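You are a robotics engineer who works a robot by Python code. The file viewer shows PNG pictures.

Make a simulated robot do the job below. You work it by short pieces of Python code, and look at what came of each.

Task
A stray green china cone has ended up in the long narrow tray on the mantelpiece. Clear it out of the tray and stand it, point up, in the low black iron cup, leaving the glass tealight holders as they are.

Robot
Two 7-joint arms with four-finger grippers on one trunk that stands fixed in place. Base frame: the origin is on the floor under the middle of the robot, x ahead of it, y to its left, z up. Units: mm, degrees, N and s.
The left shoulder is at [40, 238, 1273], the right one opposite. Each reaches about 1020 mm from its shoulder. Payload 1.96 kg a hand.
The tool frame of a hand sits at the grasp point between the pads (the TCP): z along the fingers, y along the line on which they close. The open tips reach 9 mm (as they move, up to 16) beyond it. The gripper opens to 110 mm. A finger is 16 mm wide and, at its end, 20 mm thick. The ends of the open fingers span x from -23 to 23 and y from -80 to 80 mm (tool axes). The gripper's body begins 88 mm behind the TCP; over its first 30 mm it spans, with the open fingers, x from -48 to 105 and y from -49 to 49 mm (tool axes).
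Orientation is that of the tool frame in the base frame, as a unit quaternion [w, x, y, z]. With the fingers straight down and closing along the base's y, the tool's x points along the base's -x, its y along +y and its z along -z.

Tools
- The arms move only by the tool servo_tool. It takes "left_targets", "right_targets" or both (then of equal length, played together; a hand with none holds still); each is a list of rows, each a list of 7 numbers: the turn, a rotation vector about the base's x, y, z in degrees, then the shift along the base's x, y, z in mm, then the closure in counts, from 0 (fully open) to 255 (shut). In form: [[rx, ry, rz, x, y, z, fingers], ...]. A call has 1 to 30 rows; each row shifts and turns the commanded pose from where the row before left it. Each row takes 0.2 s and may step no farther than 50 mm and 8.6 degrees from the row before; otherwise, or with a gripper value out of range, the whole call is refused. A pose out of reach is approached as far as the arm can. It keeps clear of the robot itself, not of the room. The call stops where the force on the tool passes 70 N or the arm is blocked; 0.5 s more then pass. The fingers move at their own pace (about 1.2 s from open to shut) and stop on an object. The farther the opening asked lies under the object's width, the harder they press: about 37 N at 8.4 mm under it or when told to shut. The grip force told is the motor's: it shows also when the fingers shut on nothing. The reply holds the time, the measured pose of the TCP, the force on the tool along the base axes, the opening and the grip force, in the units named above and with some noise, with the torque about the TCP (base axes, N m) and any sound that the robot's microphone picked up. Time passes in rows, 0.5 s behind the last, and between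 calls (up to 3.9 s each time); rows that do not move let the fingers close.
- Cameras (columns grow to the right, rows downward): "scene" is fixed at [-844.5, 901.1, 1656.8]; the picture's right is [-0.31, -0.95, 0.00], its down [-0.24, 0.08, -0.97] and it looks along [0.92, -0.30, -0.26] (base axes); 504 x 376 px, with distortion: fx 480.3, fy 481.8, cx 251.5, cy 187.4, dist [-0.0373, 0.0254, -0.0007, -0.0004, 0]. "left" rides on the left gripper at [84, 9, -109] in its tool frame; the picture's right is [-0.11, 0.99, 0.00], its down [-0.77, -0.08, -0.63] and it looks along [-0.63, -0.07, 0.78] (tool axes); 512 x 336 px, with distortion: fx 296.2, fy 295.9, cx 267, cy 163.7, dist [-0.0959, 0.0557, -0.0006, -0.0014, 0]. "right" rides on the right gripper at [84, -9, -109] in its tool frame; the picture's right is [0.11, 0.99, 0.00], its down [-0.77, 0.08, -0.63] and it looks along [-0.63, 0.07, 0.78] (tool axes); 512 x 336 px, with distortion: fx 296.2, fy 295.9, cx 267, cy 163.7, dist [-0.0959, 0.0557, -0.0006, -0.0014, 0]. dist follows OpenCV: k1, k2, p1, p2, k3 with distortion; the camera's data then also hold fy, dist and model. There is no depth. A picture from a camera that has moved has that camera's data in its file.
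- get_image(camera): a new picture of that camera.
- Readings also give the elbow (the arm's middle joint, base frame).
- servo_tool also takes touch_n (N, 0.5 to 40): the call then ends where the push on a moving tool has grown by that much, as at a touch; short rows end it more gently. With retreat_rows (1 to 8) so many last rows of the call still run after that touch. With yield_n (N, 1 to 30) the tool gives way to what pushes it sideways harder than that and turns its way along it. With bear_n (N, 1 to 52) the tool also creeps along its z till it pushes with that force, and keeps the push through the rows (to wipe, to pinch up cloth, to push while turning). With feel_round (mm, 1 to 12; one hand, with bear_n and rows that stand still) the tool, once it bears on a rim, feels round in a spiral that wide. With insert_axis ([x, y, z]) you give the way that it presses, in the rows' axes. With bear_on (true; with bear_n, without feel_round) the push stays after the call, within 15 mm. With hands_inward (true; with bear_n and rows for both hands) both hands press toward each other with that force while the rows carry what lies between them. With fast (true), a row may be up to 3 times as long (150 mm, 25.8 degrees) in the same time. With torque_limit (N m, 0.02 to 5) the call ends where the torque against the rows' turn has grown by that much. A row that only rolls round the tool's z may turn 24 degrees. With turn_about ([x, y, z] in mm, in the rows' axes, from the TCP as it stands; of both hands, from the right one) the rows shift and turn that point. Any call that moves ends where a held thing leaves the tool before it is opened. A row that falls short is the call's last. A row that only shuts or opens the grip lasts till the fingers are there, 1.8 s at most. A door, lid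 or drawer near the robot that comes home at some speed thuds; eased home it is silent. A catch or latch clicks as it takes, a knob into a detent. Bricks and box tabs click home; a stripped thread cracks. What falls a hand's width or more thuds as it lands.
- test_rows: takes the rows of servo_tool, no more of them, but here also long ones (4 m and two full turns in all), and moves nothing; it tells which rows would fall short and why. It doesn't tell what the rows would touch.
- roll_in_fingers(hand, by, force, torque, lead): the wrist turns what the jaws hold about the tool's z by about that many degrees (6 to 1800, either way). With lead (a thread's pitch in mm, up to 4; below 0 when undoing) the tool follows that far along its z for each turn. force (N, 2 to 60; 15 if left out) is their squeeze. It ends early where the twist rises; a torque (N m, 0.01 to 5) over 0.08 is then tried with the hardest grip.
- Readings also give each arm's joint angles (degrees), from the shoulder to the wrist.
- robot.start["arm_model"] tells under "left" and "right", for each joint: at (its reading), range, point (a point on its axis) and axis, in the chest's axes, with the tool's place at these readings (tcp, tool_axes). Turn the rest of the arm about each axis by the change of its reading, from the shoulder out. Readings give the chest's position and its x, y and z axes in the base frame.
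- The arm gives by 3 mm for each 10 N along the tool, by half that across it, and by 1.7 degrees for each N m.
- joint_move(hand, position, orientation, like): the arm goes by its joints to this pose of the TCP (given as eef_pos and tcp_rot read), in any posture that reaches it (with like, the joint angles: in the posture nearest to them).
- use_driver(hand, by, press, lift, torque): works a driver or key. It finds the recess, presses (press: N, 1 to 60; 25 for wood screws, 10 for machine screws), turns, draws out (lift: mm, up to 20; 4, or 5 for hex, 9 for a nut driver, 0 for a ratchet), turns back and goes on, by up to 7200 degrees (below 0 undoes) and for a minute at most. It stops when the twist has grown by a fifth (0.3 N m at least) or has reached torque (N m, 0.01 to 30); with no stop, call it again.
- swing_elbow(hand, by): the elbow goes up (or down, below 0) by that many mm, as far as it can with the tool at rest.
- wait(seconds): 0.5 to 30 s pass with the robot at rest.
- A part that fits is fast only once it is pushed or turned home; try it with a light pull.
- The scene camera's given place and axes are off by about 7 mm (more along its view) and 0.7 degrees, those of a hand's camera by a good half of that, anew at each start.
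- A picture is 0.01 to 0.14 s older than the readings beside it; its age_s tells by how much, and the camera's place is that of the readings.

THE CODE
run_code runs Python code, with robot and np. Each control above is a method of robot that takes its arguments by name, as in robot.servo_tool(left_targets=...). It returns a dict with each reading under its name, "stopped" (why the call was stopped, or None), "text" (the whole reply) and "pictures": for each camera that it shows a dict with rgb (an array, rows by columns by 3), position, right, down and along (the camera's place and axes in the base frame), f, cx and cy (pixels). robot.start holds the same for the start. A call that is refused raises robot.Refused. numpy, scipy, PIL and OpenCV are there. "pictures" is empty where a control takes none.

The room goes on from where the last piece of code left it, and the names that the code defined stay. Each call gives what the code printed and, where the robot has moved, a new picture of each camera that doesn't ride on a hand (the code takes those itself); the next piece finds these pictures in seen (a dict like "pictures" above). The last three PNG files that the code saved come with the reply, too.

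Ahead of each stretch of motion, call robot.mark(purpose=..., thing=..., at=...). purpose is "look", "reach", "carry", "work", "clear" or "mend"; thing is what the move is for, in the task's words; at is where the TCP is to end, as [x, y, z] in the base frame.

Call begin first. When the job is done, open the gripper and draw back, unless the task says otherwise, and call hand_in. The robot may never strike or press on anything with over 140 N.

Request:
begin()

```text
The code runs in /workdir/runs/start0.
clock: 0.0
left_eef_pos: [28.7, 364.7, 1466.4]
left_tcp_rot: [-0.001, -0.492, 0.871, -0.001]
left_contact_force: [0.8, 0.5, -0.5]
left_wrist_torque: [-0.01, 0.0, -0.02]
left_gripper_width: 110.2
left_finger_force: 0.1
left_joint angles: [128.9, 16.7, 8.0, 123.3, -33.9, 136.3, 4.9]
left_elbow: [348.5, 368.3, 1565.3]
right_eef_pos: [312.9, 191.1, 1511.8]
right_tcp_rot: [0.001, -0.492, 0.87, 0.001]
right_contact_force: [0.3, -0.3, 0.3]
right_wrist_torque: [0.04, 0.01, 0.02]
right_gripper_width: 110.0
right_finger_force: 0.0
right_joint angles: [153.0, -9.0, -95.1, 68.3, -69.0, 122.9, 158.4]
right_elbow: [237.5, -135.3, 1657.1]
chest position: [-0.2, 0.7, 1272.0]
chest axes: [[1.0, 0.0, 0.0], [0.0, 1.0, 0.0], [0.0, 0.0, 1.0]]
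at 0 s; pictures: scene
```

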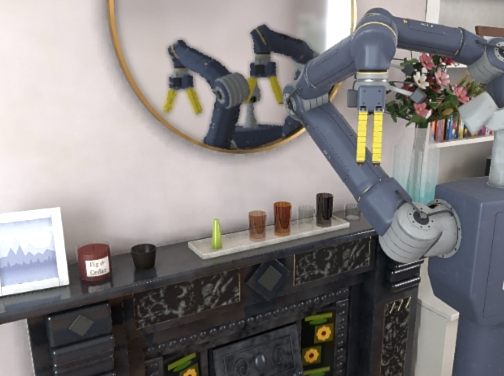

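```python
from PIL import Image
print(robot.start.keys())
print(robot.start['arm_model'])
P={}
for c in ['scene','left','right']:
    r=robot.get_image(camera=c)
    p=r['pictures'][c]; P[c]=p
    print(c,{k:v for k,v in p.items() if k!='rgb'})
    im=Image.fromarray(p['rgb']); im.resize((im.width*2,im.height*2),Image.LANCZOS).save(c+'.png')
```

```text
dict_keys(['stopped', 'text', 'clock', 'left_eef_pos', 'left_tcp_rot', 'left_contact_force', 'left_wrist_torque', 'left_gripper_width', 'left_finger_force', 'left_joint angles', 'left_elbow', 'right_eef_pos', 'right_tcp_rot', 'right_contact_force', 'right_wrist_torque', 'right_gripper_width', 'right_finger_force', 'right_joint angles', 'right_elbow', 'chest position', 'chest axes', 'pictures', 'arm_model'])
{'left': {'at': [128.9, 16.71, 7.98, 123.33, -33.85, 136.35, 4.87], 'range': [[-66.0, 170.0], [-23.0, 147.0], [-147.0, 147.0], [2.0, 144.0], [-164.0, 164.0], [-164.0, 164.0], [-172.0, 172.0]], 'point': [[40.0, 161.1, 0.0], [40.0, 238.3, 0.0], [138.9, 276.5, 79.9], [348.2, 370.0, 290.8], [252.0, 375.2, 353.2], [28.9, 364.2, 421.5], [28.9, 364.2, 366.5]], 'axis': [[0.0, -1.0, 0.0], [-0.628, 0.0, 0.7782], [-0.7453, -0.2876, -0.6015], [0.1345, -0.9485, 0.2869], [0.9551, 0.047, -0.2925], [0.7018, -0.5075, 0.5], [0.0002, -0.0001, 1.0]], 'slides': [False, False, False, False, False, False, False], 'tcp': [28.9, 364.2, 193.6], 'tool_axes': [[-0.515, -0.8572, 0.0], [-0.8572, 0.515, 0.0002], [-0.0002, 0.0001, -1.0]]}, 'right': {'at': [153.02, -9.04, -95.1, 68.31, -68.99, 122.85, 158.38], 'range': [[-66.0, 170.0], [-23.0, 147.0], [-147.0, 147.0], [2.0, 144.0], [-164.0, 164.0], [-164.0, 164.0], [-172.0, 172.0]], 'point': [[40.0, -161.1, 0.0], [40.0, -238.3, 0.0], [99.5, -217.4, 116.8], [238.5, -136.2, 383.5], [271.2, -36.6, 430.2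], [311.7, 190.5, 467.1], [311.7, 190.6, 412.1]], 'axis': [[0.0, -1.0, 0.0], [0.8912, 0.0, -0.4536], [0.448, 0.1572, 0.8801], [-0.894, 0.0878, 0.4394], [0.1732, 0.9721, 0.1581], [-0.525, 0.6893, -0.4993], [0.0004, 0.0015, -1.0]], 'slides': [False, False, False, False, False, False, False], 'tcp': [311.8, 190.8, 239.2], 'tool_axes': [[-0.5158, -0.8567, -0.0015], [-0.8567, 0.5158, 0.0005], [0.0004, 0.0015, -1.0]]}}
scene {'position': array([-844.5,  901.1, 1656.8]), 'right': array([-0.3054, -0.9522,  0.    ]), 'down': array([-0.2446,  0.0784, -0.9664]), 'along': array([ 0.9203, -0.2951, -0.2569]), 'f': 480.3, 'cx': 251.5, 'cy': 187.4, 'fy': 481.8, 'dist': array([-0.0373,  0.0254, -0.0007, -0.0004,  0.    ]), 'model': 'radial', 'age_s': 0.044}
left {'position': array([ -22.5,  297.3, 1576.5]), 'right': array([-7.971e-01,  6.040e-01,  1.000e-04]), 'down': array([0.4686, 0.6183, 0.6309]), 'along': array([ 0.381 ,  0.5029, -0.7758]), 'f': 296.2, 'cx': 267.0, 'cy': 163.7, 'fy': 295.9, 'dist': array([-0.0959,  0.0557, -0.0006, -0.0014,  0.    ]), 'model': 'radial', 'age_s': 0.038}
right {'position': array([ 276. ,  113.7, 1620.8]), 'right': array([-0.9067,  0.4219,  0.0013]), 'down': array([0.3276, 0.7023, 0.632 ]), 'along': array([ 0.2657,  0.5735, -0.775 ]), 'f': 296.2, 'cx': 267.0, 'cy': 163.7, 'fy': 295.9, 'dist': array([-0.0959,  0.0557, -0.0006, -0.0014,  0.    ]), 'model': 'radial', 'age_s': 0.015}
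at 0 s; pictures: scene.png, left.png, right.png
```

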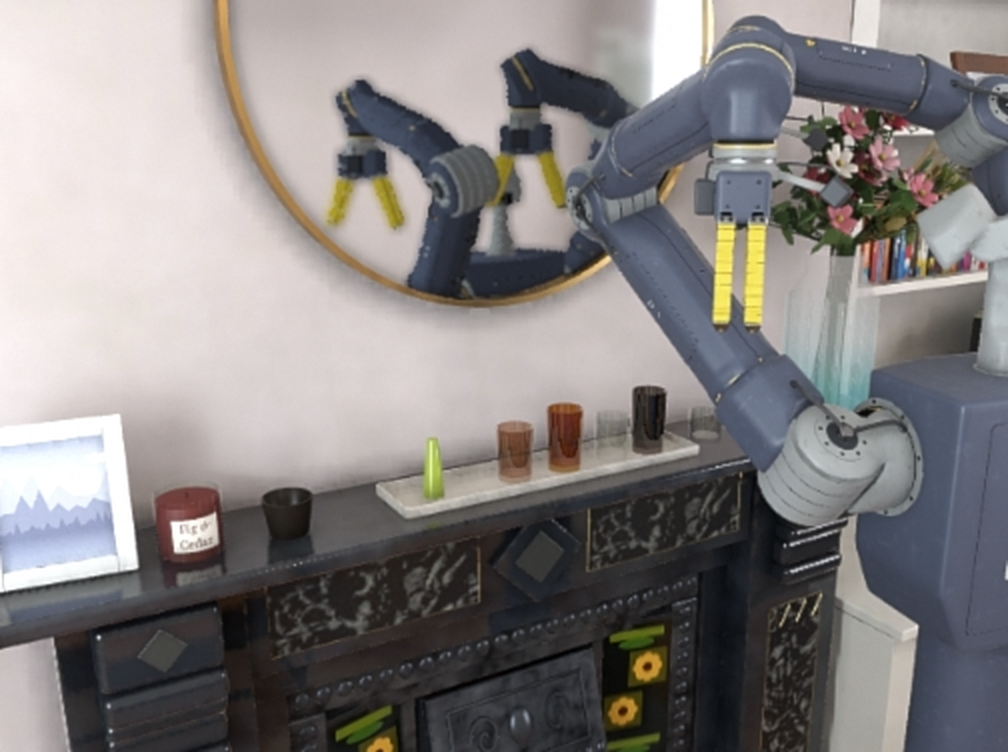

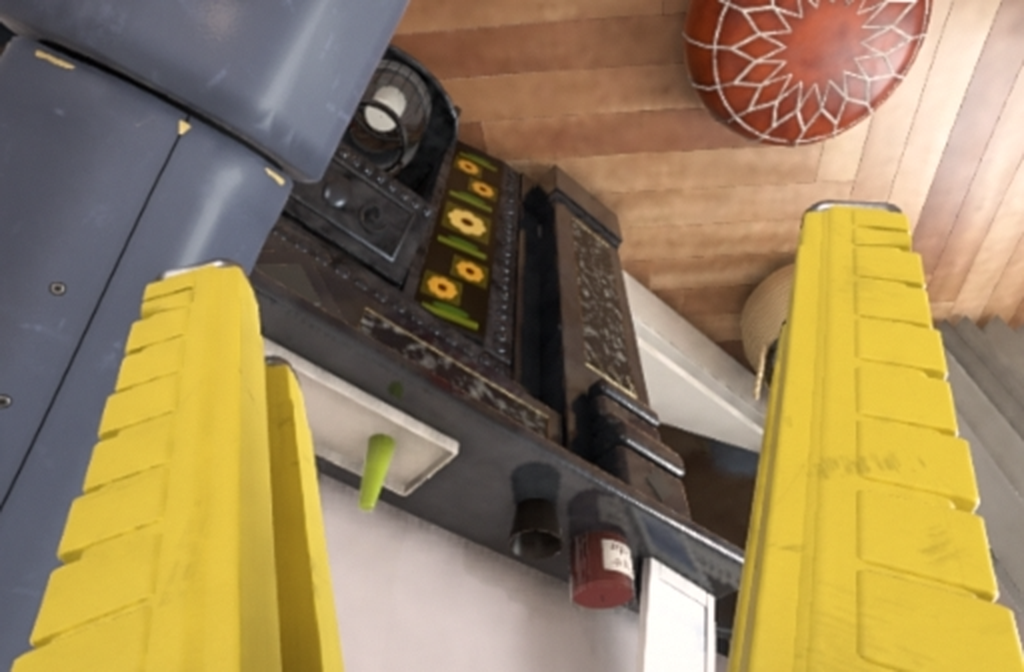

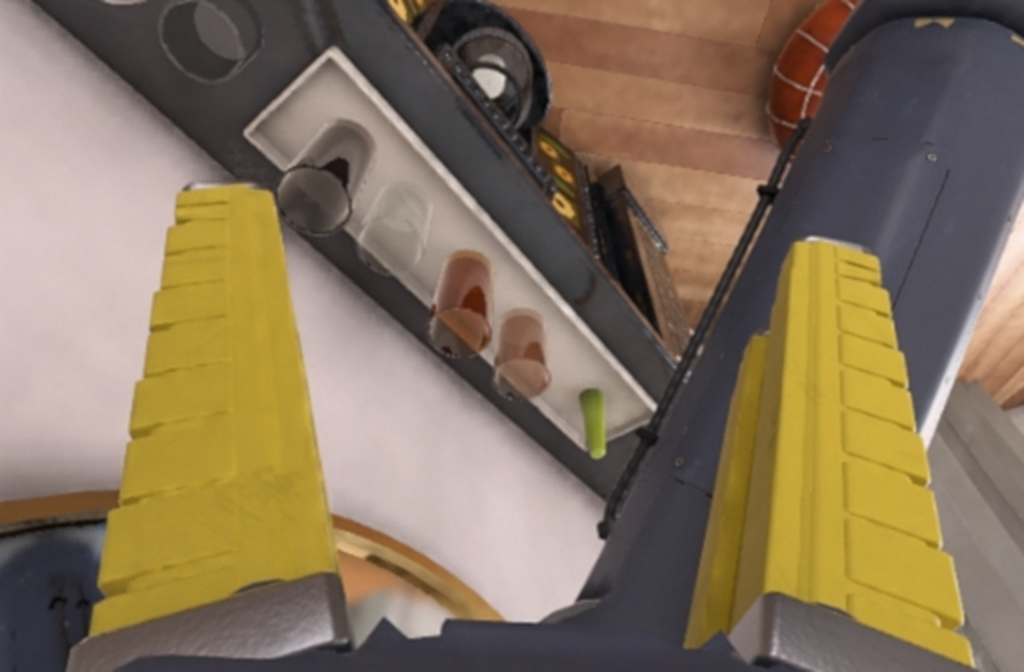

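```python
import cv2
from PIL import ImageDraw
def crop(p,box,s,name,step=10):
    im=Image.fromarray(p['rgb']).crop(box); im=im.resize((im.width*s,im.height*s),Image.BICUBIC)
    d=ImageDraw.Draw(im)
    for x in range((box[0]//step+1)*step,box[2],step):
        X=(x-box[0]+.5)*s; d.line([X,0,X,8],fill='red'); d.text((X+2,8),str(x),fill='red')
    for y in range((box[1]//step+1)*step,box[3],step):
        Y=(y-box[1]+.5)*s; d.line([0,Y,8,Y],fill='red'); d.text((10,Y-5),str(y),fill='red')
    im.save(name)
crop(P['scene'],(120,200,250,280),8,'a.png')
crop(P['left'],(165,200,295,300),8,'b.png')
crop(P['right'],(235,145,345,245),8,'c.png')
```

```text
at 0 s; pictures: a.png, b.png, c.png
```

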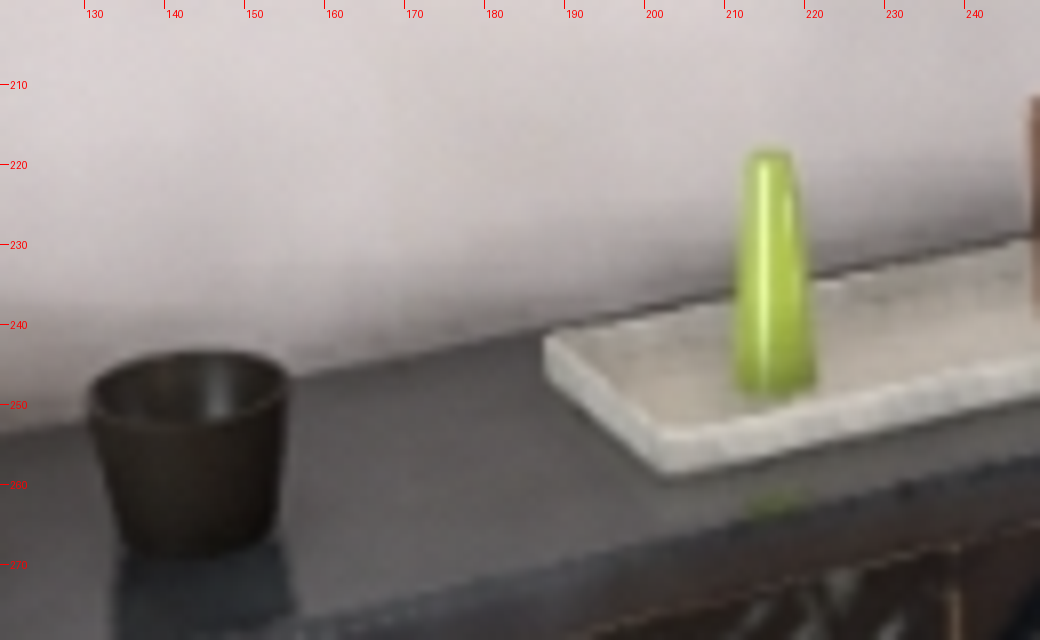

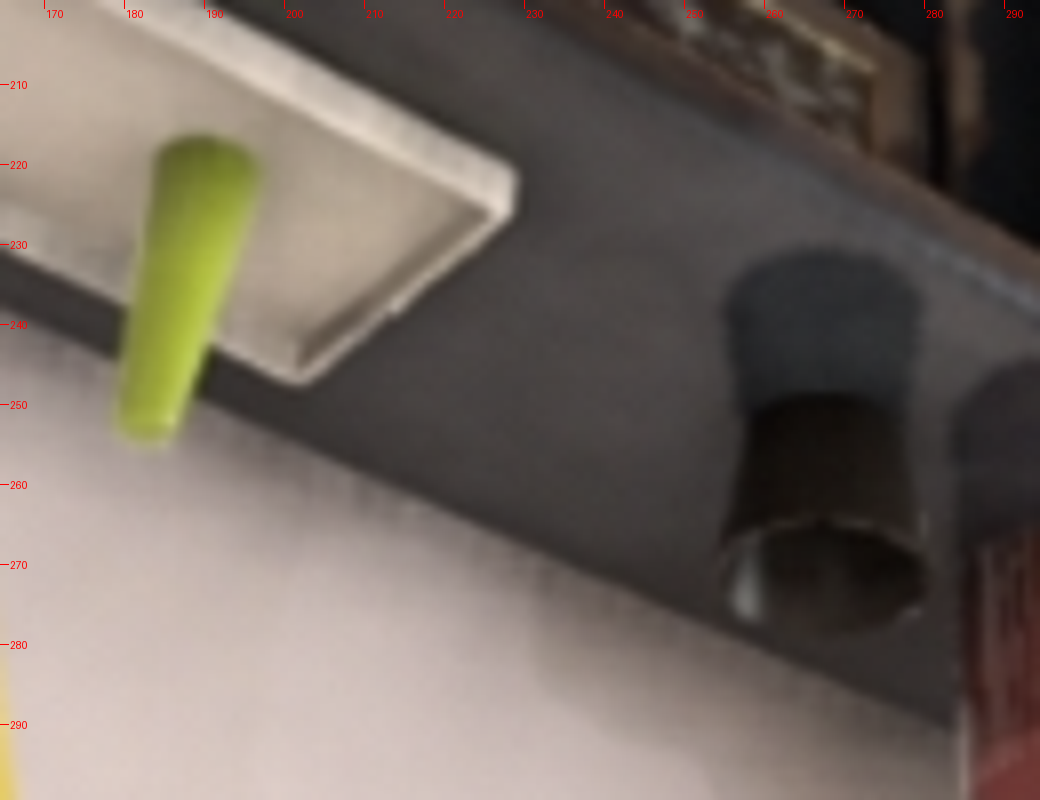

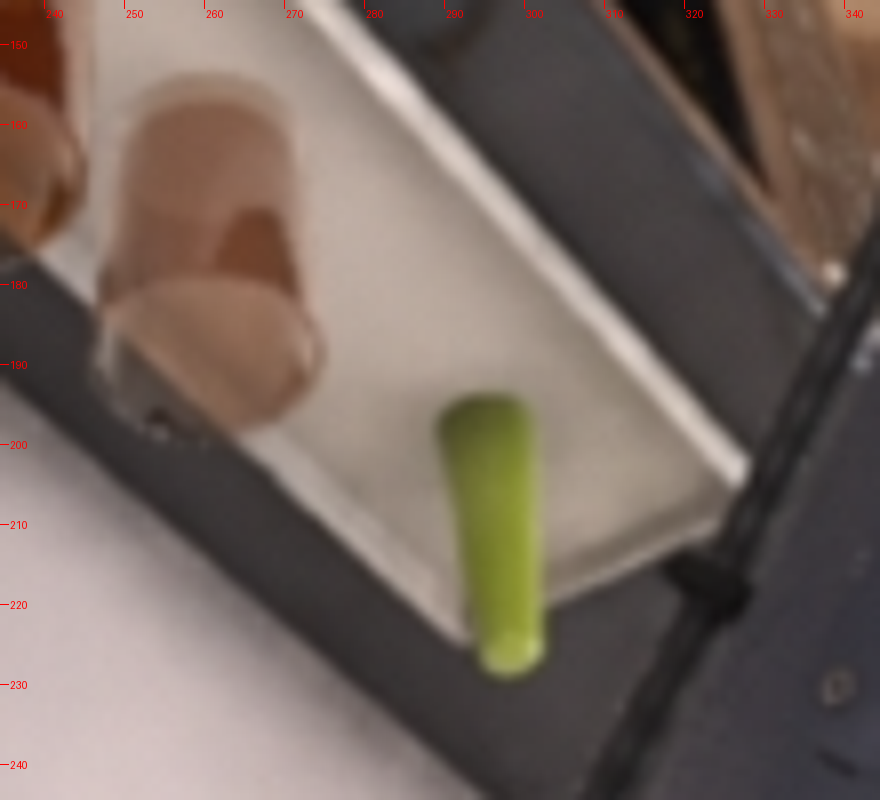

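```python
def Kof(p): return np.array([[p['f'],0,p['cx']],[0,p['fy'],p['cy']],[0,0,1.]])
def Rof(p): return np.array([p['right'],p['down'],p['along']])
def ray(p,uv):
    n=cv2.undistortPoints(np.array([[uv]],float),Kof(p),p['dist'])[0,0]
    d=Rof(p).T@np.array([n[0],n[1],1]); return np.array(p['position'],float),d/np.linalg.norm(d)
def proj(p,X):
    X=np.atleast_2d(X).astype(float); c=(X-p['position'])@Rof(p).T
    return cv2.projectPoints(c,np.zeros(3),np.zeros(3),Kof(p),p['dist'])[0][:,0]
def tri(*obs):
    A=np.zeros((3,3));b=np.zeros(3)
    for p,uv in obs:
        o,d=ray(p,uv);M=np.eye(3)-np.outer(d,d);A+=M;b+=M@o
    X=np.linalg.solve(A,b)
    return X.round(1),[(proj(p,X)[0]-uv).round(1) for p,uv in obs]
def onz(p,uv,z):
    o,d=ray(p,uv); return (o+d*(z-o[2])/d[2]).round(1)
S,L,Rr=P['scene'],P['left'],P['right']
print('top',tri((S,(215.7,218.8)),(L,(182.9,252.5)),(Rr,(298.3,225.8))))
print('top LR',tri((L,(182.9,252.5)),(Rr,(298.3,225.8))))
print('base',tri((S,(216.4,247.3)),(L,(190.3,220.8)),(Rr,(295.2,198.5))))
print('base LR',tri((L,(190.3,220.8)),(Rr,(295.2,198.5))))
print('cup rim',tri((S,(143.2,248)),(L,(267.3,271.5))))
print('cup base',tri((S,(144.2,265)),(L,(267.7,254.5))))
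print('tray back left',tri((S,(187.7,241.7)),(L,(201.8,247.5)),(Rr,(292.5,225.5))))
print('tray front left',tri((S,(202.5,254)),(L,(229,225.5))))
print('glass1 rim',tri((S,(257.3,213)),(Rr,(260.7,189))))
```

```text
top (array([ 427.4,  602.2, 1220.1]), [array([-0.6, -0.7]), array([-0.7, -4.2]), array([0.6, 2.9])])
top LR (array([ 428.5,  603.7, 1220.2]), [array([-0.5, -3.6]), array([0.3, 3.5])])
base (array([ 428.7,  602.8, 1134.6]), [array([-1. , -1.3]), array([-0.3, -3.8]), array([0.3, 1.7])])
base LR (array([ 429.4,  603.6, 1136.9]), [array([-0.5, -2.7]), array([0.2, 2.7])])
cup rim (array([ 368.2,  815.2, 1184.5]), [array([-1.2, -2.3]), array([ 0.2, -2.9])])
cup base (array([ 367.3,  815.7, 1136.3]), [array([-1.3, -2.2]), array([ 0.2, -2.7])])
tray back left (array([ 466.6,  679.4, 1147.2]), [array([-0.9, -1.3]), array([-0.4, -3.8]), array([0.4, 1.8])])
tray front left (array([ 357.3,  659.1, 1150.2]), [array([-1.1, -1.6]), array([ 0.2, -2.4])])
glass1 rim (array([ 452.9,  466.6, 1213.9]), [array([0. , 0.1]), array([-0. ,  0.2])])
at 0 s; pictures: none, as the robot has not moved
```

```python
zm=1134
print('wall line L',[onz(L,uv,zm) for uv in [(165,237.5),(200,253.5),(250,275.5),(283,290.5)]])
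print('wall line R',[onz(Rr,uv,zm) for uv in [(235,191.5),(294,244),(17,0),(100,75)]])
print('wall line S',[onz(S,uv,zm) for uv in [(120,253.5),(160,246),(186,240.8)]])
print('front L',[onz(L,uv,zm) for uv in [(235,203),(290,231)]])
crop(P['scene'],(90,0,390,260),4,'a.png',20)
crop(P['scene'],(320,0,460,180),6,'b.png',20)
```

```text
wall line L [array([ 536.6,  619.5, 1134. ]), array([ 515.6,  719.2, 1134. ]), array([ 480.1,  881.1, 1134. ]), array([ 456. , 1009.6, 1134. ])]
wall line R [array([ 544.4,  517.7, 1134. ]), array([ 495.9,  764.4, 1134. ]), array([ 648.1,   29.4, 1134. ]), array([ 622.3,  169.9, 1134. ])]
wall line S [array([ 456.5,  870.6, 1134. ]), array([ 479.3,  756.2, 1134. ]), array([ 497.6,  676.6, 1134. ])]
front L [array([ 316.3,  629.8, 1134. ]), array([ 276.,  782., 1134.])]
at 0 s; pictures: a.png, b.png
```

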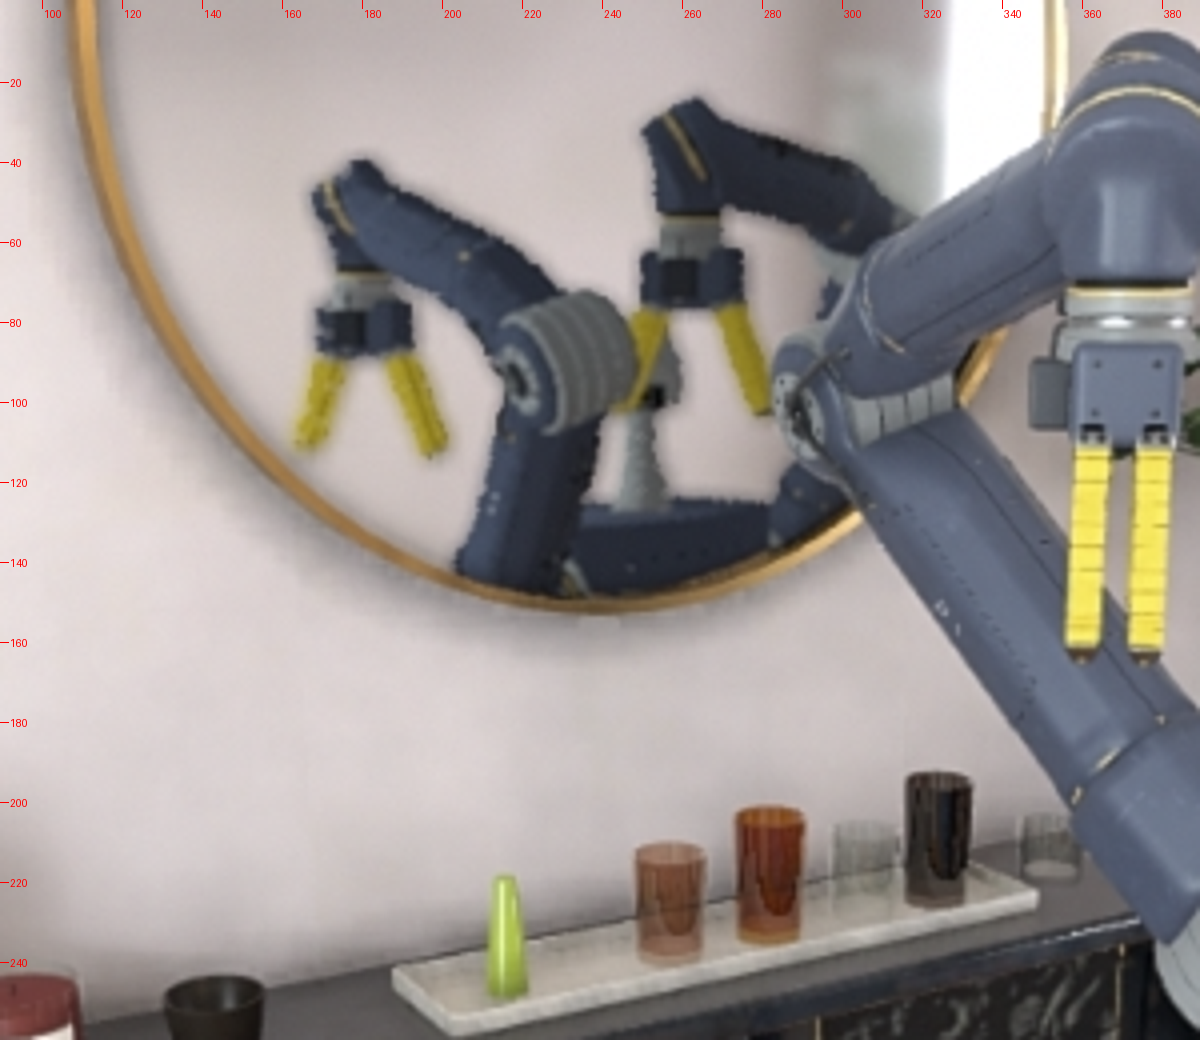

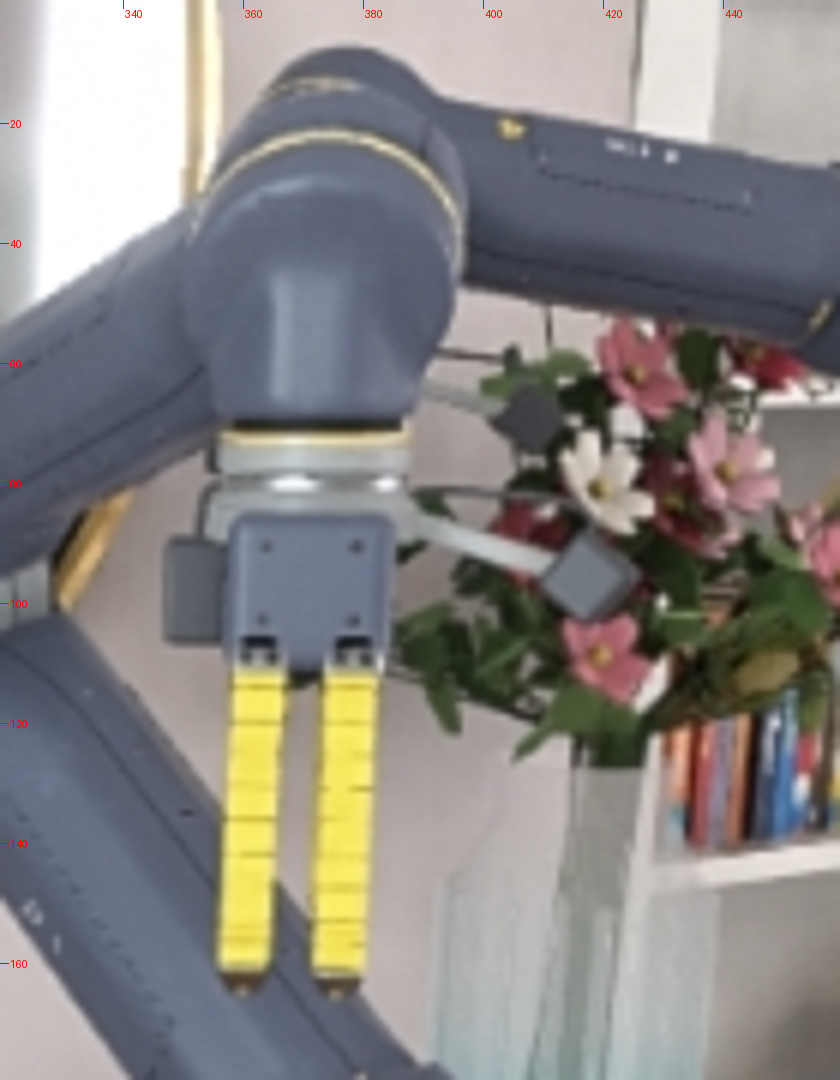

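```python
from scipy.spatial.transform import Rotation as Rot
def q2R(q): return Rot.from_quat([q[1],q[2],q[3],q[0]])
def Rdown(deg):
    a=np.radians(deg); x=np.array([-np.cos(a),-np.sin(a),0]); z=np.array([0,0,-1.]); return Rot.from_matrix(np.c_[x,np.cross(z,x),z])
def prof(n):
    t=np.linspace(0,1,n+1); return (1-np.cos(np.pi*t))/2
def bez(pts,s):
    pts=[np.array(p,float) for p in pts]
    while len(pts)>1: pts=[a*(1-s)+b*s for a,b in zip(pts[:-1],pts[1:])]
    return pts[0]
def mkrows(pts,R0,R1,g0,g1,n):
    ss=np.linspace(0,1,400); C=np.array([bez(pts,s) for s in ss]); l=np.r_[0,np.cumsum(np.linalg.norm(np.diff(C,axis=0),axis=1))]
    s=prof(n); X=np.array([np.interp(s*l[-1],l,C[:,k]) for k in range(3)]).T
    rv=(R1*R0.inv()).as_rotvec(degrees=True)
    return [[*map(float,rv*(s[i+1]-s[i])),*map(float,X[i+1]-X[i]),int(round(g0+(g1-g0)*s[i+1]))] for i in range(n)]
p0=np.array(robot.start['left_eef_pos']);R0=q2R(robot.start['left_tcp_rot'])
RG=Rdown(11.7)
pre=np.array([424,602,1280.])
rows=mkrows([p0,[300,580,1420],pre],R0,RG,0,110,18)
print(np.round(rows,1))
print(robot.test_rows(left_targets=rows+[[0,0,0,4,1,-75,110],[0,0,0,0,0,75,110],[0,0,0,-60,212,0,110],[0,0,0,0,0,-75,110]])['text'])
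```

```text
[[  0.   -0.   -0.4   3.    2.4  -0.5   1. ]
 [  0.   -0.   -1.1   9.    7.1  -1.6   3. ]
 [  0.   -0.   -1.7  14.6  11.5  -2.7   7. ]
 [  0.   -0.   -2.4  19.9  15.4  -4.   13. ]
 [  0.   -0.   -2.9  24.7  18.7  -5.5  20. ]
 [  0.   -0.   -3.4  28.7  21.3  -7.2  27. ]
 [  0.   -0.   -3.7  31.9  23.   -9.1  36. ]
 [  0.   -0.   -4.   34.1  23.6 -11.2  45. ]
 [  0.   -0.   -4.1  35.3  23.3 -13.4  55. ]
 [  0.   -0.   -4.1  35.3  21.9 -15.5  65. ]
 [  0.   -0.   -4.   34.   19.5 -17.5  74. ]
 [  0.   -0.   -3.7  31.6  16.4 -18.9  82. ]
 [  0.   -0.   -3.4  28.   12.8 -19.5  90. ]
 [  0.   -0.   -2.9  23.5   9.1 -18.8  97. ]
 [  0.   -0.   -2.4  18.4   5.9 -16.7 103. ]
 [  0.   -0.   -1.7  13.1   3.4 -13.1 107. ]
 [  0.   -0.   -1.1   7.8   1.6  -8.4 109. ]
 [  0.   -0.   -0.4   2.6   0.5  -2.9 110. ]]
every row is in reach
at 0 s; pictures: scene
```

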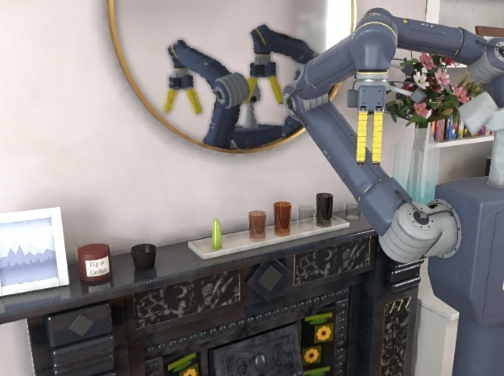

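```python
robot.mark(purpose='reach',thing='green china cone',at=pre.tolist())
r=robot.servo_tool(left_targets=rows); print(r['text'])
g=robot.get_image(camera='left'); L2=g['pictures']['left']
def big(p,name,s=2):
    im=Image.fromarray(p['rgb']); im.resize((im.width*s,im.height*s),Image.LANCZOS).save(name)
big(L2,'a.png')
```

```text
clock: 4.1
left_eef_pos: [425.6, 602.4, 1282.2]
left_tcp_rot: [0.003, -0.103, 0.995, -0.002]
left_contact_force: [-0.5, -0.6, 0.0]
left_wrist_torque: [0.0, -0.01, 0.0]
left_gripper_width: 64.0
left_finger_force: 2.8
left_joint angles: [103.3, 1.7, 68.0, 96.1, 18.9, 141.4, 33.8]
left_elbow: [467.9, 284.4, 1387.6]
right_eef_pos: [312.9, 191.0, 1511.8]
right_tcp_rot: [0.0, -0.492, 0.87, 0.0]
right_contact_force: [-0.1, 0.5, -0.4]
right_wrist_torque: [0.02, -0.03, 0.01]
right_gripper_width: 110.0
right_finger_force: 0.1
right_joint angles: [153.0, -9.0, -95.1, 68.3, -69.0, 122.9, 158.4]
right_elbow: [238.6, -134.1, 1659.3]
left joints allow a turn about the tool's z of: [120.0, -160.0]
chest position: [-0.2, 0.6, 1272.0]
chest axes: [[1.0, 0.0, 0.0], [0.0, 1.0, 0.0001], [0.0, -0.0001, 1.0]]
at 4 s; pictures: scene, a.png
```

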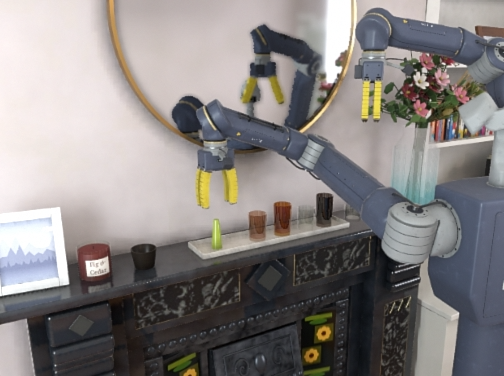

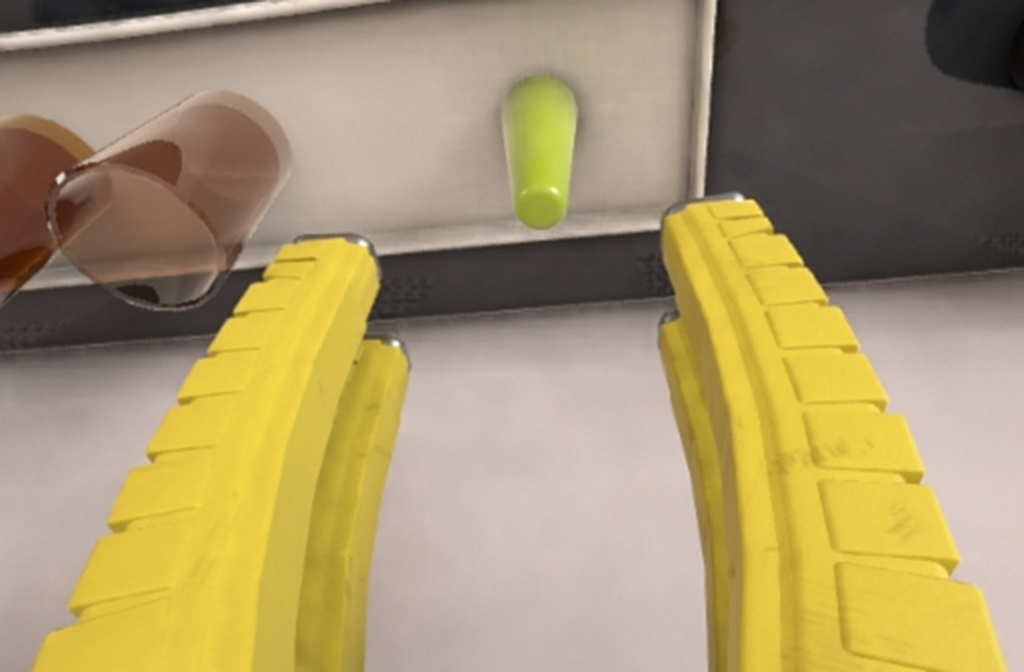

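```python
g=robot.get_image(camera='left'); L2=g['pictures']['left']; print(g['text'])
R2=robot.get_image(camera='right')['pictures']['right']
S2=robot.get_image(camera='scene')['pictures']['scene']
print({k:v for k,v in L2.items() if k!='rgb'})
crop(L2,(130,20,400,200),4,'a.png')
big(R2,'b.png')
crop(S2,(170,150,280,265),8,'c.png')
```

```text
taken
{'position': array([ 340.9,  592.4, 1390.8]), 'right': array([-0.1024,  0.9947, -0.0042]), 'down': array([0.7682, 0.0818, 0.6349]), 'along': array([ 0.632 ,  0.0617, -0.7725]), 'f': 296.2, 'cx': 267.0, 'cy': 163.7, 'fy': 295.9, 'dist': array([-0.0959,  0.0557, -0.0006, -0.0014,  0.    ]), 'model': 'radial', 'age_s': 0.035}
at 4 s; pictures: a.png, b.png, c.png
```

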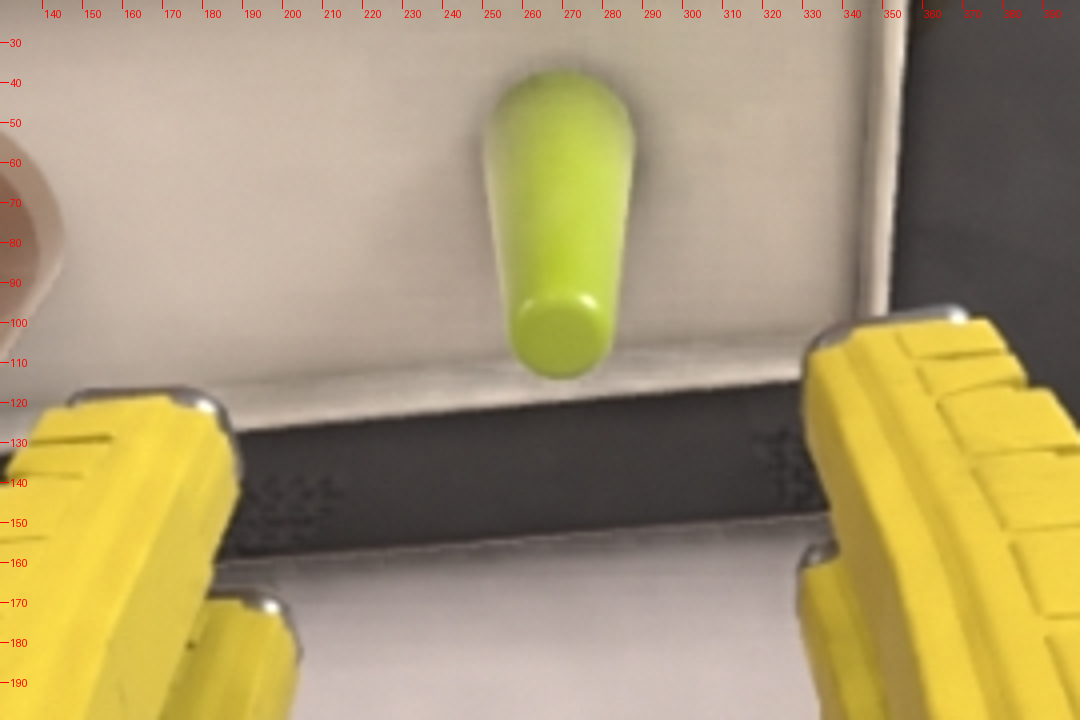

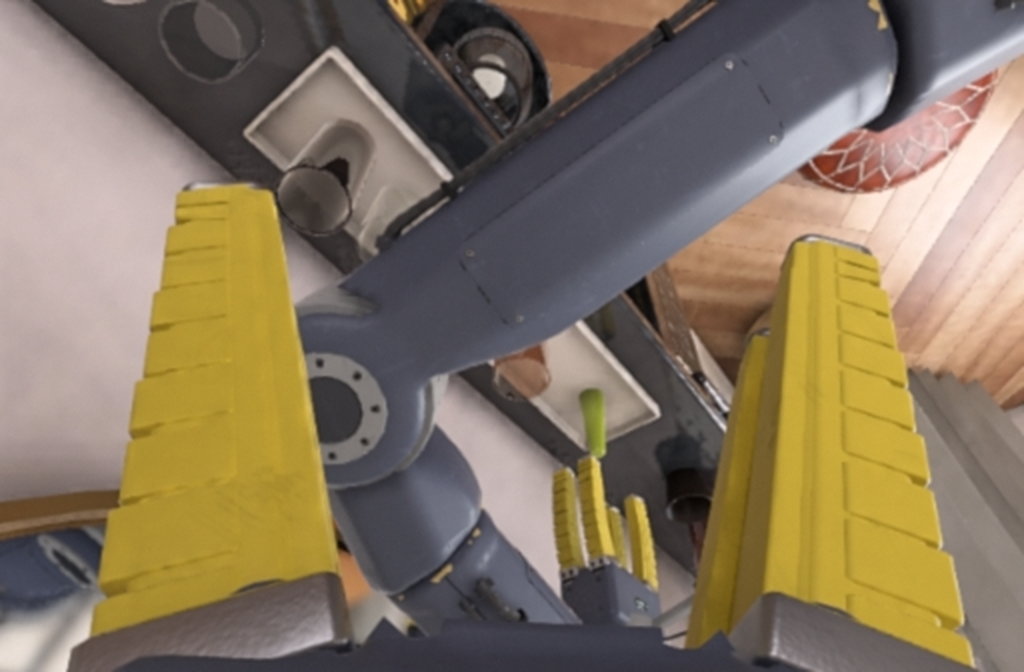

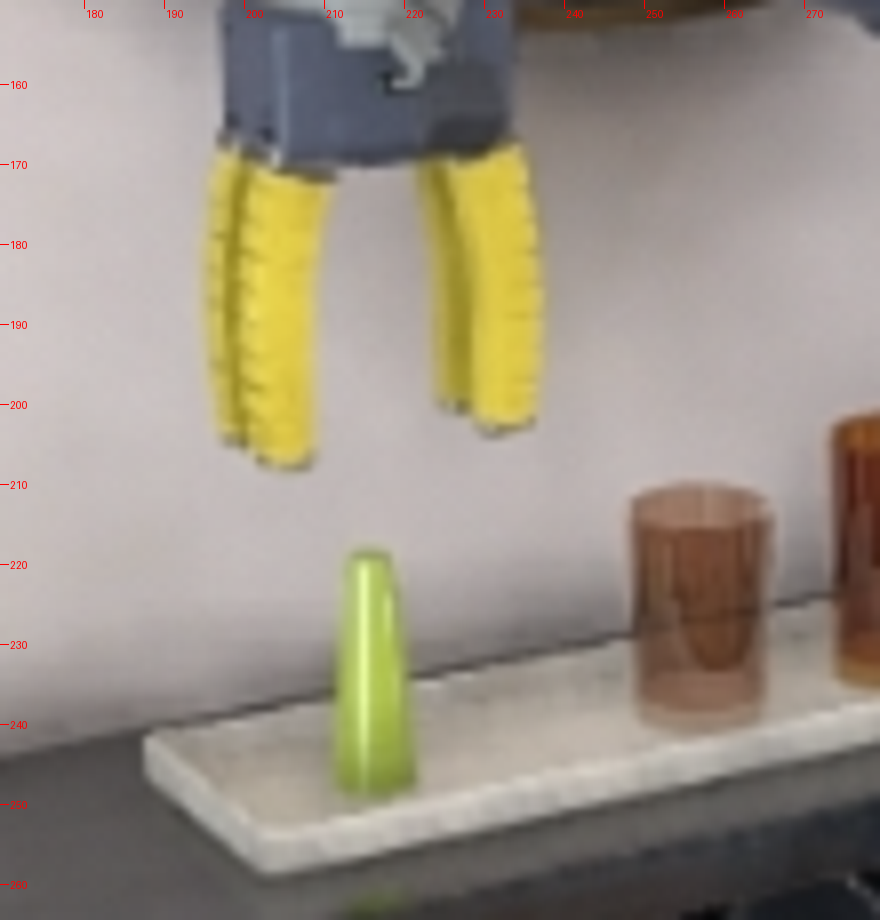

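```python
crop(R2,(265,185,365,295),9,'a.png')
crop(S2,(300,180,370,240),12,'b.png')
crop(R2,(110,10,190,130),8,'c.png')
print(tri((S,(215.7,218.8)),(L,(182.9,252.5)),(Rr,(298.3,225.8)),(L2,(269.4,104))))
print(tri((S,(216.4,247.3)),(L,(190.3,220.8)),(Rr,(295.2,198.5)),(L2,(269.5,56))))
for z in [1215,1220,1225]: print(onz(L2,(269.4,104),z),onz(L2,(269.5,56),z-83))
pT=np.array(r['left_eef_pos']);RT=q2R(r['left_tcp_rot'])
for t in [(15,42,14),(-15,42,14),(15,-42,14),(-15,-42,14)]:
    X=pT+RT.apply(t); print(t,proj(S2,X),proj(R2,X),proj(L2,X))
```

```text
(array([ 428.6,  602.4, 1220. ]), [array([-0.7, -0.8]), array([-1. , -3.9]), array([0. , 3.1]), array([ 0.3, -3.4])])
(array([ 429. ,  602.8, 1134.6]), [array([-1. , -1.3]), array([-0.4, -3.7]), array([0.1, 1.7]), array([ 0.2, -0.6])])
[ 433.7  602.8 1215. ] [ 430.5  602.8 1132. ]
[ 431.1  602.5 1220. ] [ 428.7  602.6 1137. ]
[ 428.4  602.2 1225. ] [ 427.   602.4 1142. ]
(15, 42, 14) [[203.44353465 205.71587031]] [[318.44888886 254.0537678 ]] [[356.6890108  106.31891293]]
(-15, 42, 14) [[199.06935588 202.92444368]] [[306.19700872 259.0656546 ]] [[352.03111636 156.75415127]]
(15, -42, 14) [[230.54788784 201.29322646]] [[296.54644079 234.51818064]] [[181.08997238 122.22064716]]
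(-15, -42, 14) [[225.80563288 198.66237068]] [[283.7286908  240.27694325]] [[196.52835481 169.28856684]]
at 4 s; pictures: a.png, b.png, c.png
```

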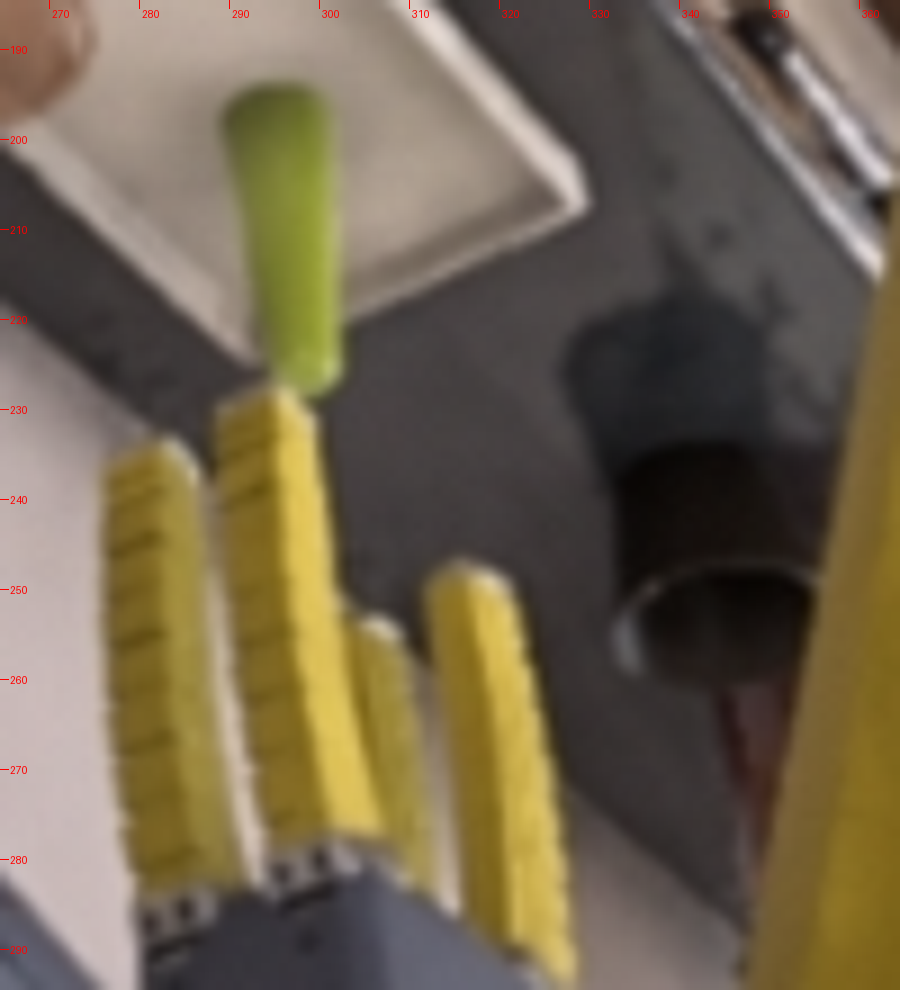

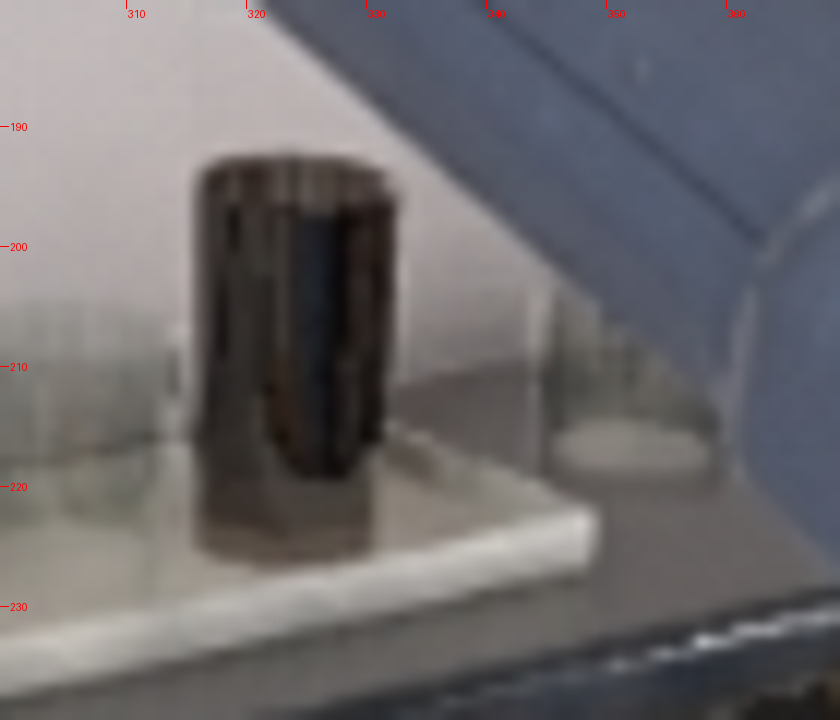

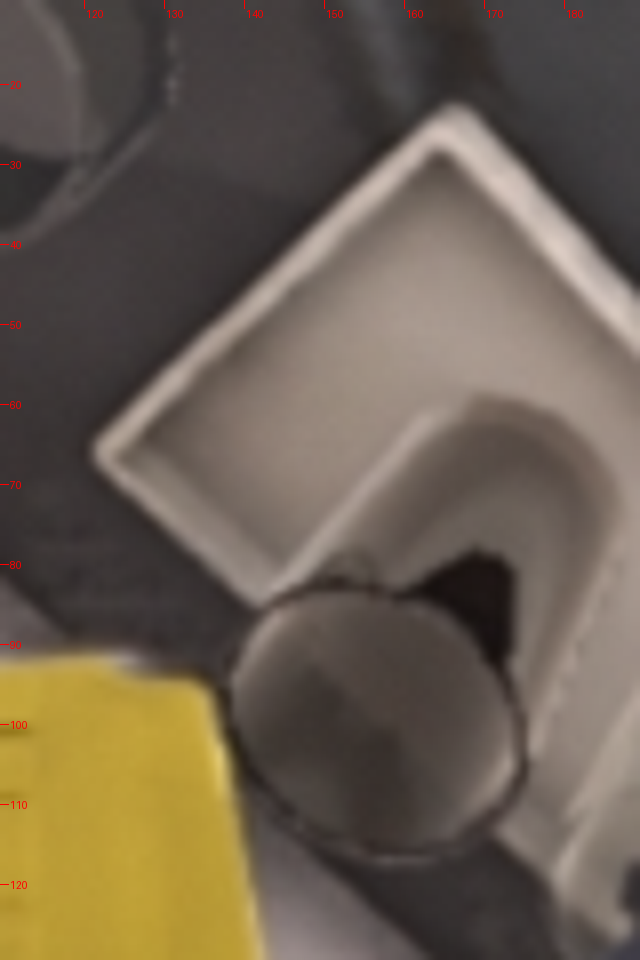

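```python
from scipy.optimize import least_squares
def corr(p,d):
    q=dict(p); R=Rof(p); Rn=Rot.from_rotvec(d[3:6],degrees=True).as_matrix()@R
    q['position']=p['position']+R.T@d[:3]; q['right'],q['down'],q['along']=Rn; return q
names=dict(cx=428,cy=603,ct=1220,cb=1136,ux=368,uy=815,ut=1184,zm=1133,tz=1148,blx=466,bly=679,flx=357,fly=659,frx=460,fry=150,gx=453,gy=466,gz=1214,kx=500,ky=220,kz=1230,yf=42,zf=15)
keys=list(names)
def obs(v):
    top=[v['cx'],v['cy'],v['ct']];base=[v['cx'],v['cy'],v['cb']]
    rim=[v['ux'],v['uy'],v['ut']];ub=[v['ux'],v['uy'],v['zm']]
    bl=[v['blx'],v['bly'],v['tz']];fl=[v['flx'],v['fly'],v['tz']];fr=[v['frx'],v['fry'],v['tz']]
    g1=[v['gx'],v['gy'],v['gz']];k=[v['kx'],v['ky'],v['kz']]
    F=lambda a,b:pT+RT.apply([a*15,b*v['yf'],v['zf']])
    return [(0,S,top,(215.7,218.8),.5),(1,L,top,(182.9,252.8),.6),(2,Rr,top,(298.3,226),.6),(1,L2,top,(269.4,104),.8),
     (0,S,base,(216.4,247.5),.5),(1,L,base,(190.3,220.3),.7),(2,Rr,base,(295.2,198),.7),(1,L2,base,(269.5,55.5),1),
     (0,S,rim,(143.2,248),.5),(1,L,rim,(267.3,271.7),.6),(2,R2,rim,(345.3,254),.8),(0,S,ub,(144.2,265.3),.8),(1,L,ub,(267.7,254.3),.8),(2,R2,ub,(342.7,239),1),
     (0,S,bl,(187.5,241.7),.6),(1,L,bl,(201.8,247.8),.6),(2,Rr,bl,(292.7,225.7),.8),
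     (0,S,fl,(202.5,254),.7),(1,L,fl,(229.3,225.7),.6),(2,R2,fl,(330.5,207.5),.6),
     (0,S2,fr,(349.3,222.3),.6),(2,R2,fr,(164.3,24),.8),
     (0,S2,g1,(257.2,212.7),.5),(2,Rr,g1,(260.7,189),.6),(1,L2,g1,(69.5,118),2),
     (0,S2,k,(324.2,194.7),.5),(2,R2,k,(156.9,100),.7),
     (0,S2,F(1,1),(205.3,207.2),.7),(0,S2,F(-1,1),(200.7,204.3),1),(0,S2,F(1,-1),(232.5,202.6),.7),(0,S2,F(-1,-1),(227.7,200),1),
     (2,R2,F(1,1),(316.7,250),1),(2,R2,F(1,-1),(294.2,230.8),1),(2,R2,F(-1,-1),(281.5,236.5),1),
     (1,L2,F(1,1),(353,110),4),(1,L2,F(1,-1),(168,129),4)]
def res(x,show=False):
    v=dict(zip(keys,x[18:])); out=[]
    for c,p,X,uv,s in obs(v):
        e=proj(corr(p,x[6*c:6*c+6]),np.array(X))[0]-uv; out+=list(e/s)
        if show: print(c,uv,e.round(1))
    out+=list(x[:18]/np.array([4,4,7,.45,.45,.45]+[2.4,2.4,3.5,.3,.3,.3]*2)); out+=[(v['yf']-42)/2,(v['zf']-15)/1.5]
    return np.array(out)
sol=least_squares(res,np.r_[np.zeros(18),list(names.values())]); x=sol.x
res(x,True); sd=np.sqrt(np.diag(np.linalg.inv(sol.jac.T@sol.jac)))
print(x[:18].reshape(3,6).round(2)); print({k:(round(a,1),round(b,1)) for k,a,b in zip(keys,x[18:].tolist(),sd[18:].tolist())},sol.cost)
```

```text
0 (215.7, 218.8) [0.1 0.1]
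1 (182.9, 252.8) [-0.5 -0. ]
2 (298.3, 226) [-0.1  0.6]
1 (269.4, 104) [ 0.3 -0.4]
0 (216.4, 247.5) [ 0.2 -0.1]
1 (190.3, 220.3) [ 0.3 -0. ]
2 (295.2, 198) [-0.  -0.4]
1 (269.5, 55.5) [-0.1  0.6]
0 (143.2, 248) [-0.1 -0.1]
1 (267.3, 271.7) [ 0.2 -0.3]
2 (345.3, 254) [0.3 0.2]
0 (144.2, 265.3) [ 0.1 -0.2]
1 (267.7, 254.3) [-0.2 -0.1]
2 (342.7, 239) [-0.6 -0. ]
0 (187.5, 241.7) [-0.1 -0.2]
1 (201.8, 247.8) [ 0.2 -0.1]
2 (292.7, 225.7) [-0.4 -0.4]
0 (202.5, 254) [0.2 0.2]
1 (229.3, 225.7) [-0.3  0.2]
2 (330.5, 207.5) [0.3 0.1]
0 (349.3, 222.3) [-0.1  0.1]
2 (164.3, 24) [-0.  -0.1]
0 (257.2, 212.7) [0.1 0.1]
2 (260.7, 189) [0.1 0.1]
1 (69.5, 118) [0.  0.5]
0 (324.2, 194.7) [0.1 0.1]
2 (156.9, 100) [-0.   0.1]
0 (205.3, 207.2) [-0.5 -0. ]
0 (200.7, 204.3) [-0.2  0.1]
0 (232.5, 202.6) [-0.1 -0.1]
0 (227.7, 200) [-0.1 -0.1]
2 (316.7, 250) [-0.   0.3]
2 (294.2, 230.8) [ 0.3 -0.3]
2 (281.5, 236.5) [ 0.2 -0.2]
1 (353, 110) [-0.5  1.2]
1 (168, 129) [ 3.6 -1. ]
[[-0.84 -0.66 -0.65 -0.06  0.14 -0.39]
 [ 3.63 -2.74  2.75 -0.28  0.14 -0.13]
 [ 1.28  2.24 -2.43  0.37 -0.21 -0.05]]
{'cx': (426.2, 1.1), 'cy': (605.5, 0.9), 'ct': (1221.4, 1.8), 'cb': (1134.7, 2.2), 'ux': (368.6, 1.8), 'uy': (817.6, 1.6), 'ut': (1182.4, 2.2), 'zm': (1133.3, 2.5), 'tz': (1148.3, 2.0), 'blx': (465.2, 2.0), 'bly': (683.2, 1.6), 'flx': (357.1, 1.6), 'fly': (661.1, 1.6), 'frx': (463.6, 2.4), 'fry': (154.6, 2.2), 'gx': (451.7, 1.3), 'gy': (472.2, 1.2), 'gz': (1217.8, 1.9), 'kx': (501.8, 2.4), 'ky': (228.1, 1.8), 'kz': (1237.8, 2.7), 'yf': (42.7, 0.8), 'zf': (14.9, 1.3)} 9.411685455146301
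at 4 s; pictures: none, as the robot has not moved
```

```python
dS,dL,dR=x[:6].copy(),x[6:12].copy(),x[12:18].copy()
gp=np.array([426.3,605.3,1204.5])
robot.mark(purpose='reach',thing='green china cone',at=gp.tolist())
rows=mkrows([pT,[gp[0],gp[1],1250],gp],RG,RG,110,150,8)
r=robot.servo_tool(left_targets=rows)
def show(r): print({k:r[k] for k in ['stopped','clock','left_eef_pos','left_tcp_rot','left_contact_force','left_wrist_torque','left_gripper_width','left_finger_force','left_elbow']})
show(r)
L3=robot.get_image(camera='left')['pictures']['left']; big(L3,'a.png')
R3=robot.get_image(camera='right')['pictures']['right']; crop(R3,(255,170,365,280),8,'b.png')
S3=robot.get_image(camera='scene')['pictures']['scene']; crop(S3,(170,150,280,265),8,'c.png')
print(proj(corr(L3,dL),[426.2,605.5,1221.4]))
```

```text
{'stopped': None, 'clock': 6.0, 'left_eef_pos': [425.7, 604.2, 1200.1], 'left_tcp_rot': [0.0, -0.105, 0.995, 0.0], 'left_contact_force': [-0.5, -0.5, 0.1], 'left_wrist_torque': [-0.05, -0.06, 0.04], 'left_gripper_width': 47.1, 'left_finger_force': 2.9, 'left_elbow': [484.0, 283.6, 1312.2]}
[[260.36377845 194.51637158]]
at 6 s; pictures: scene, a.png, b.png, c.png
```

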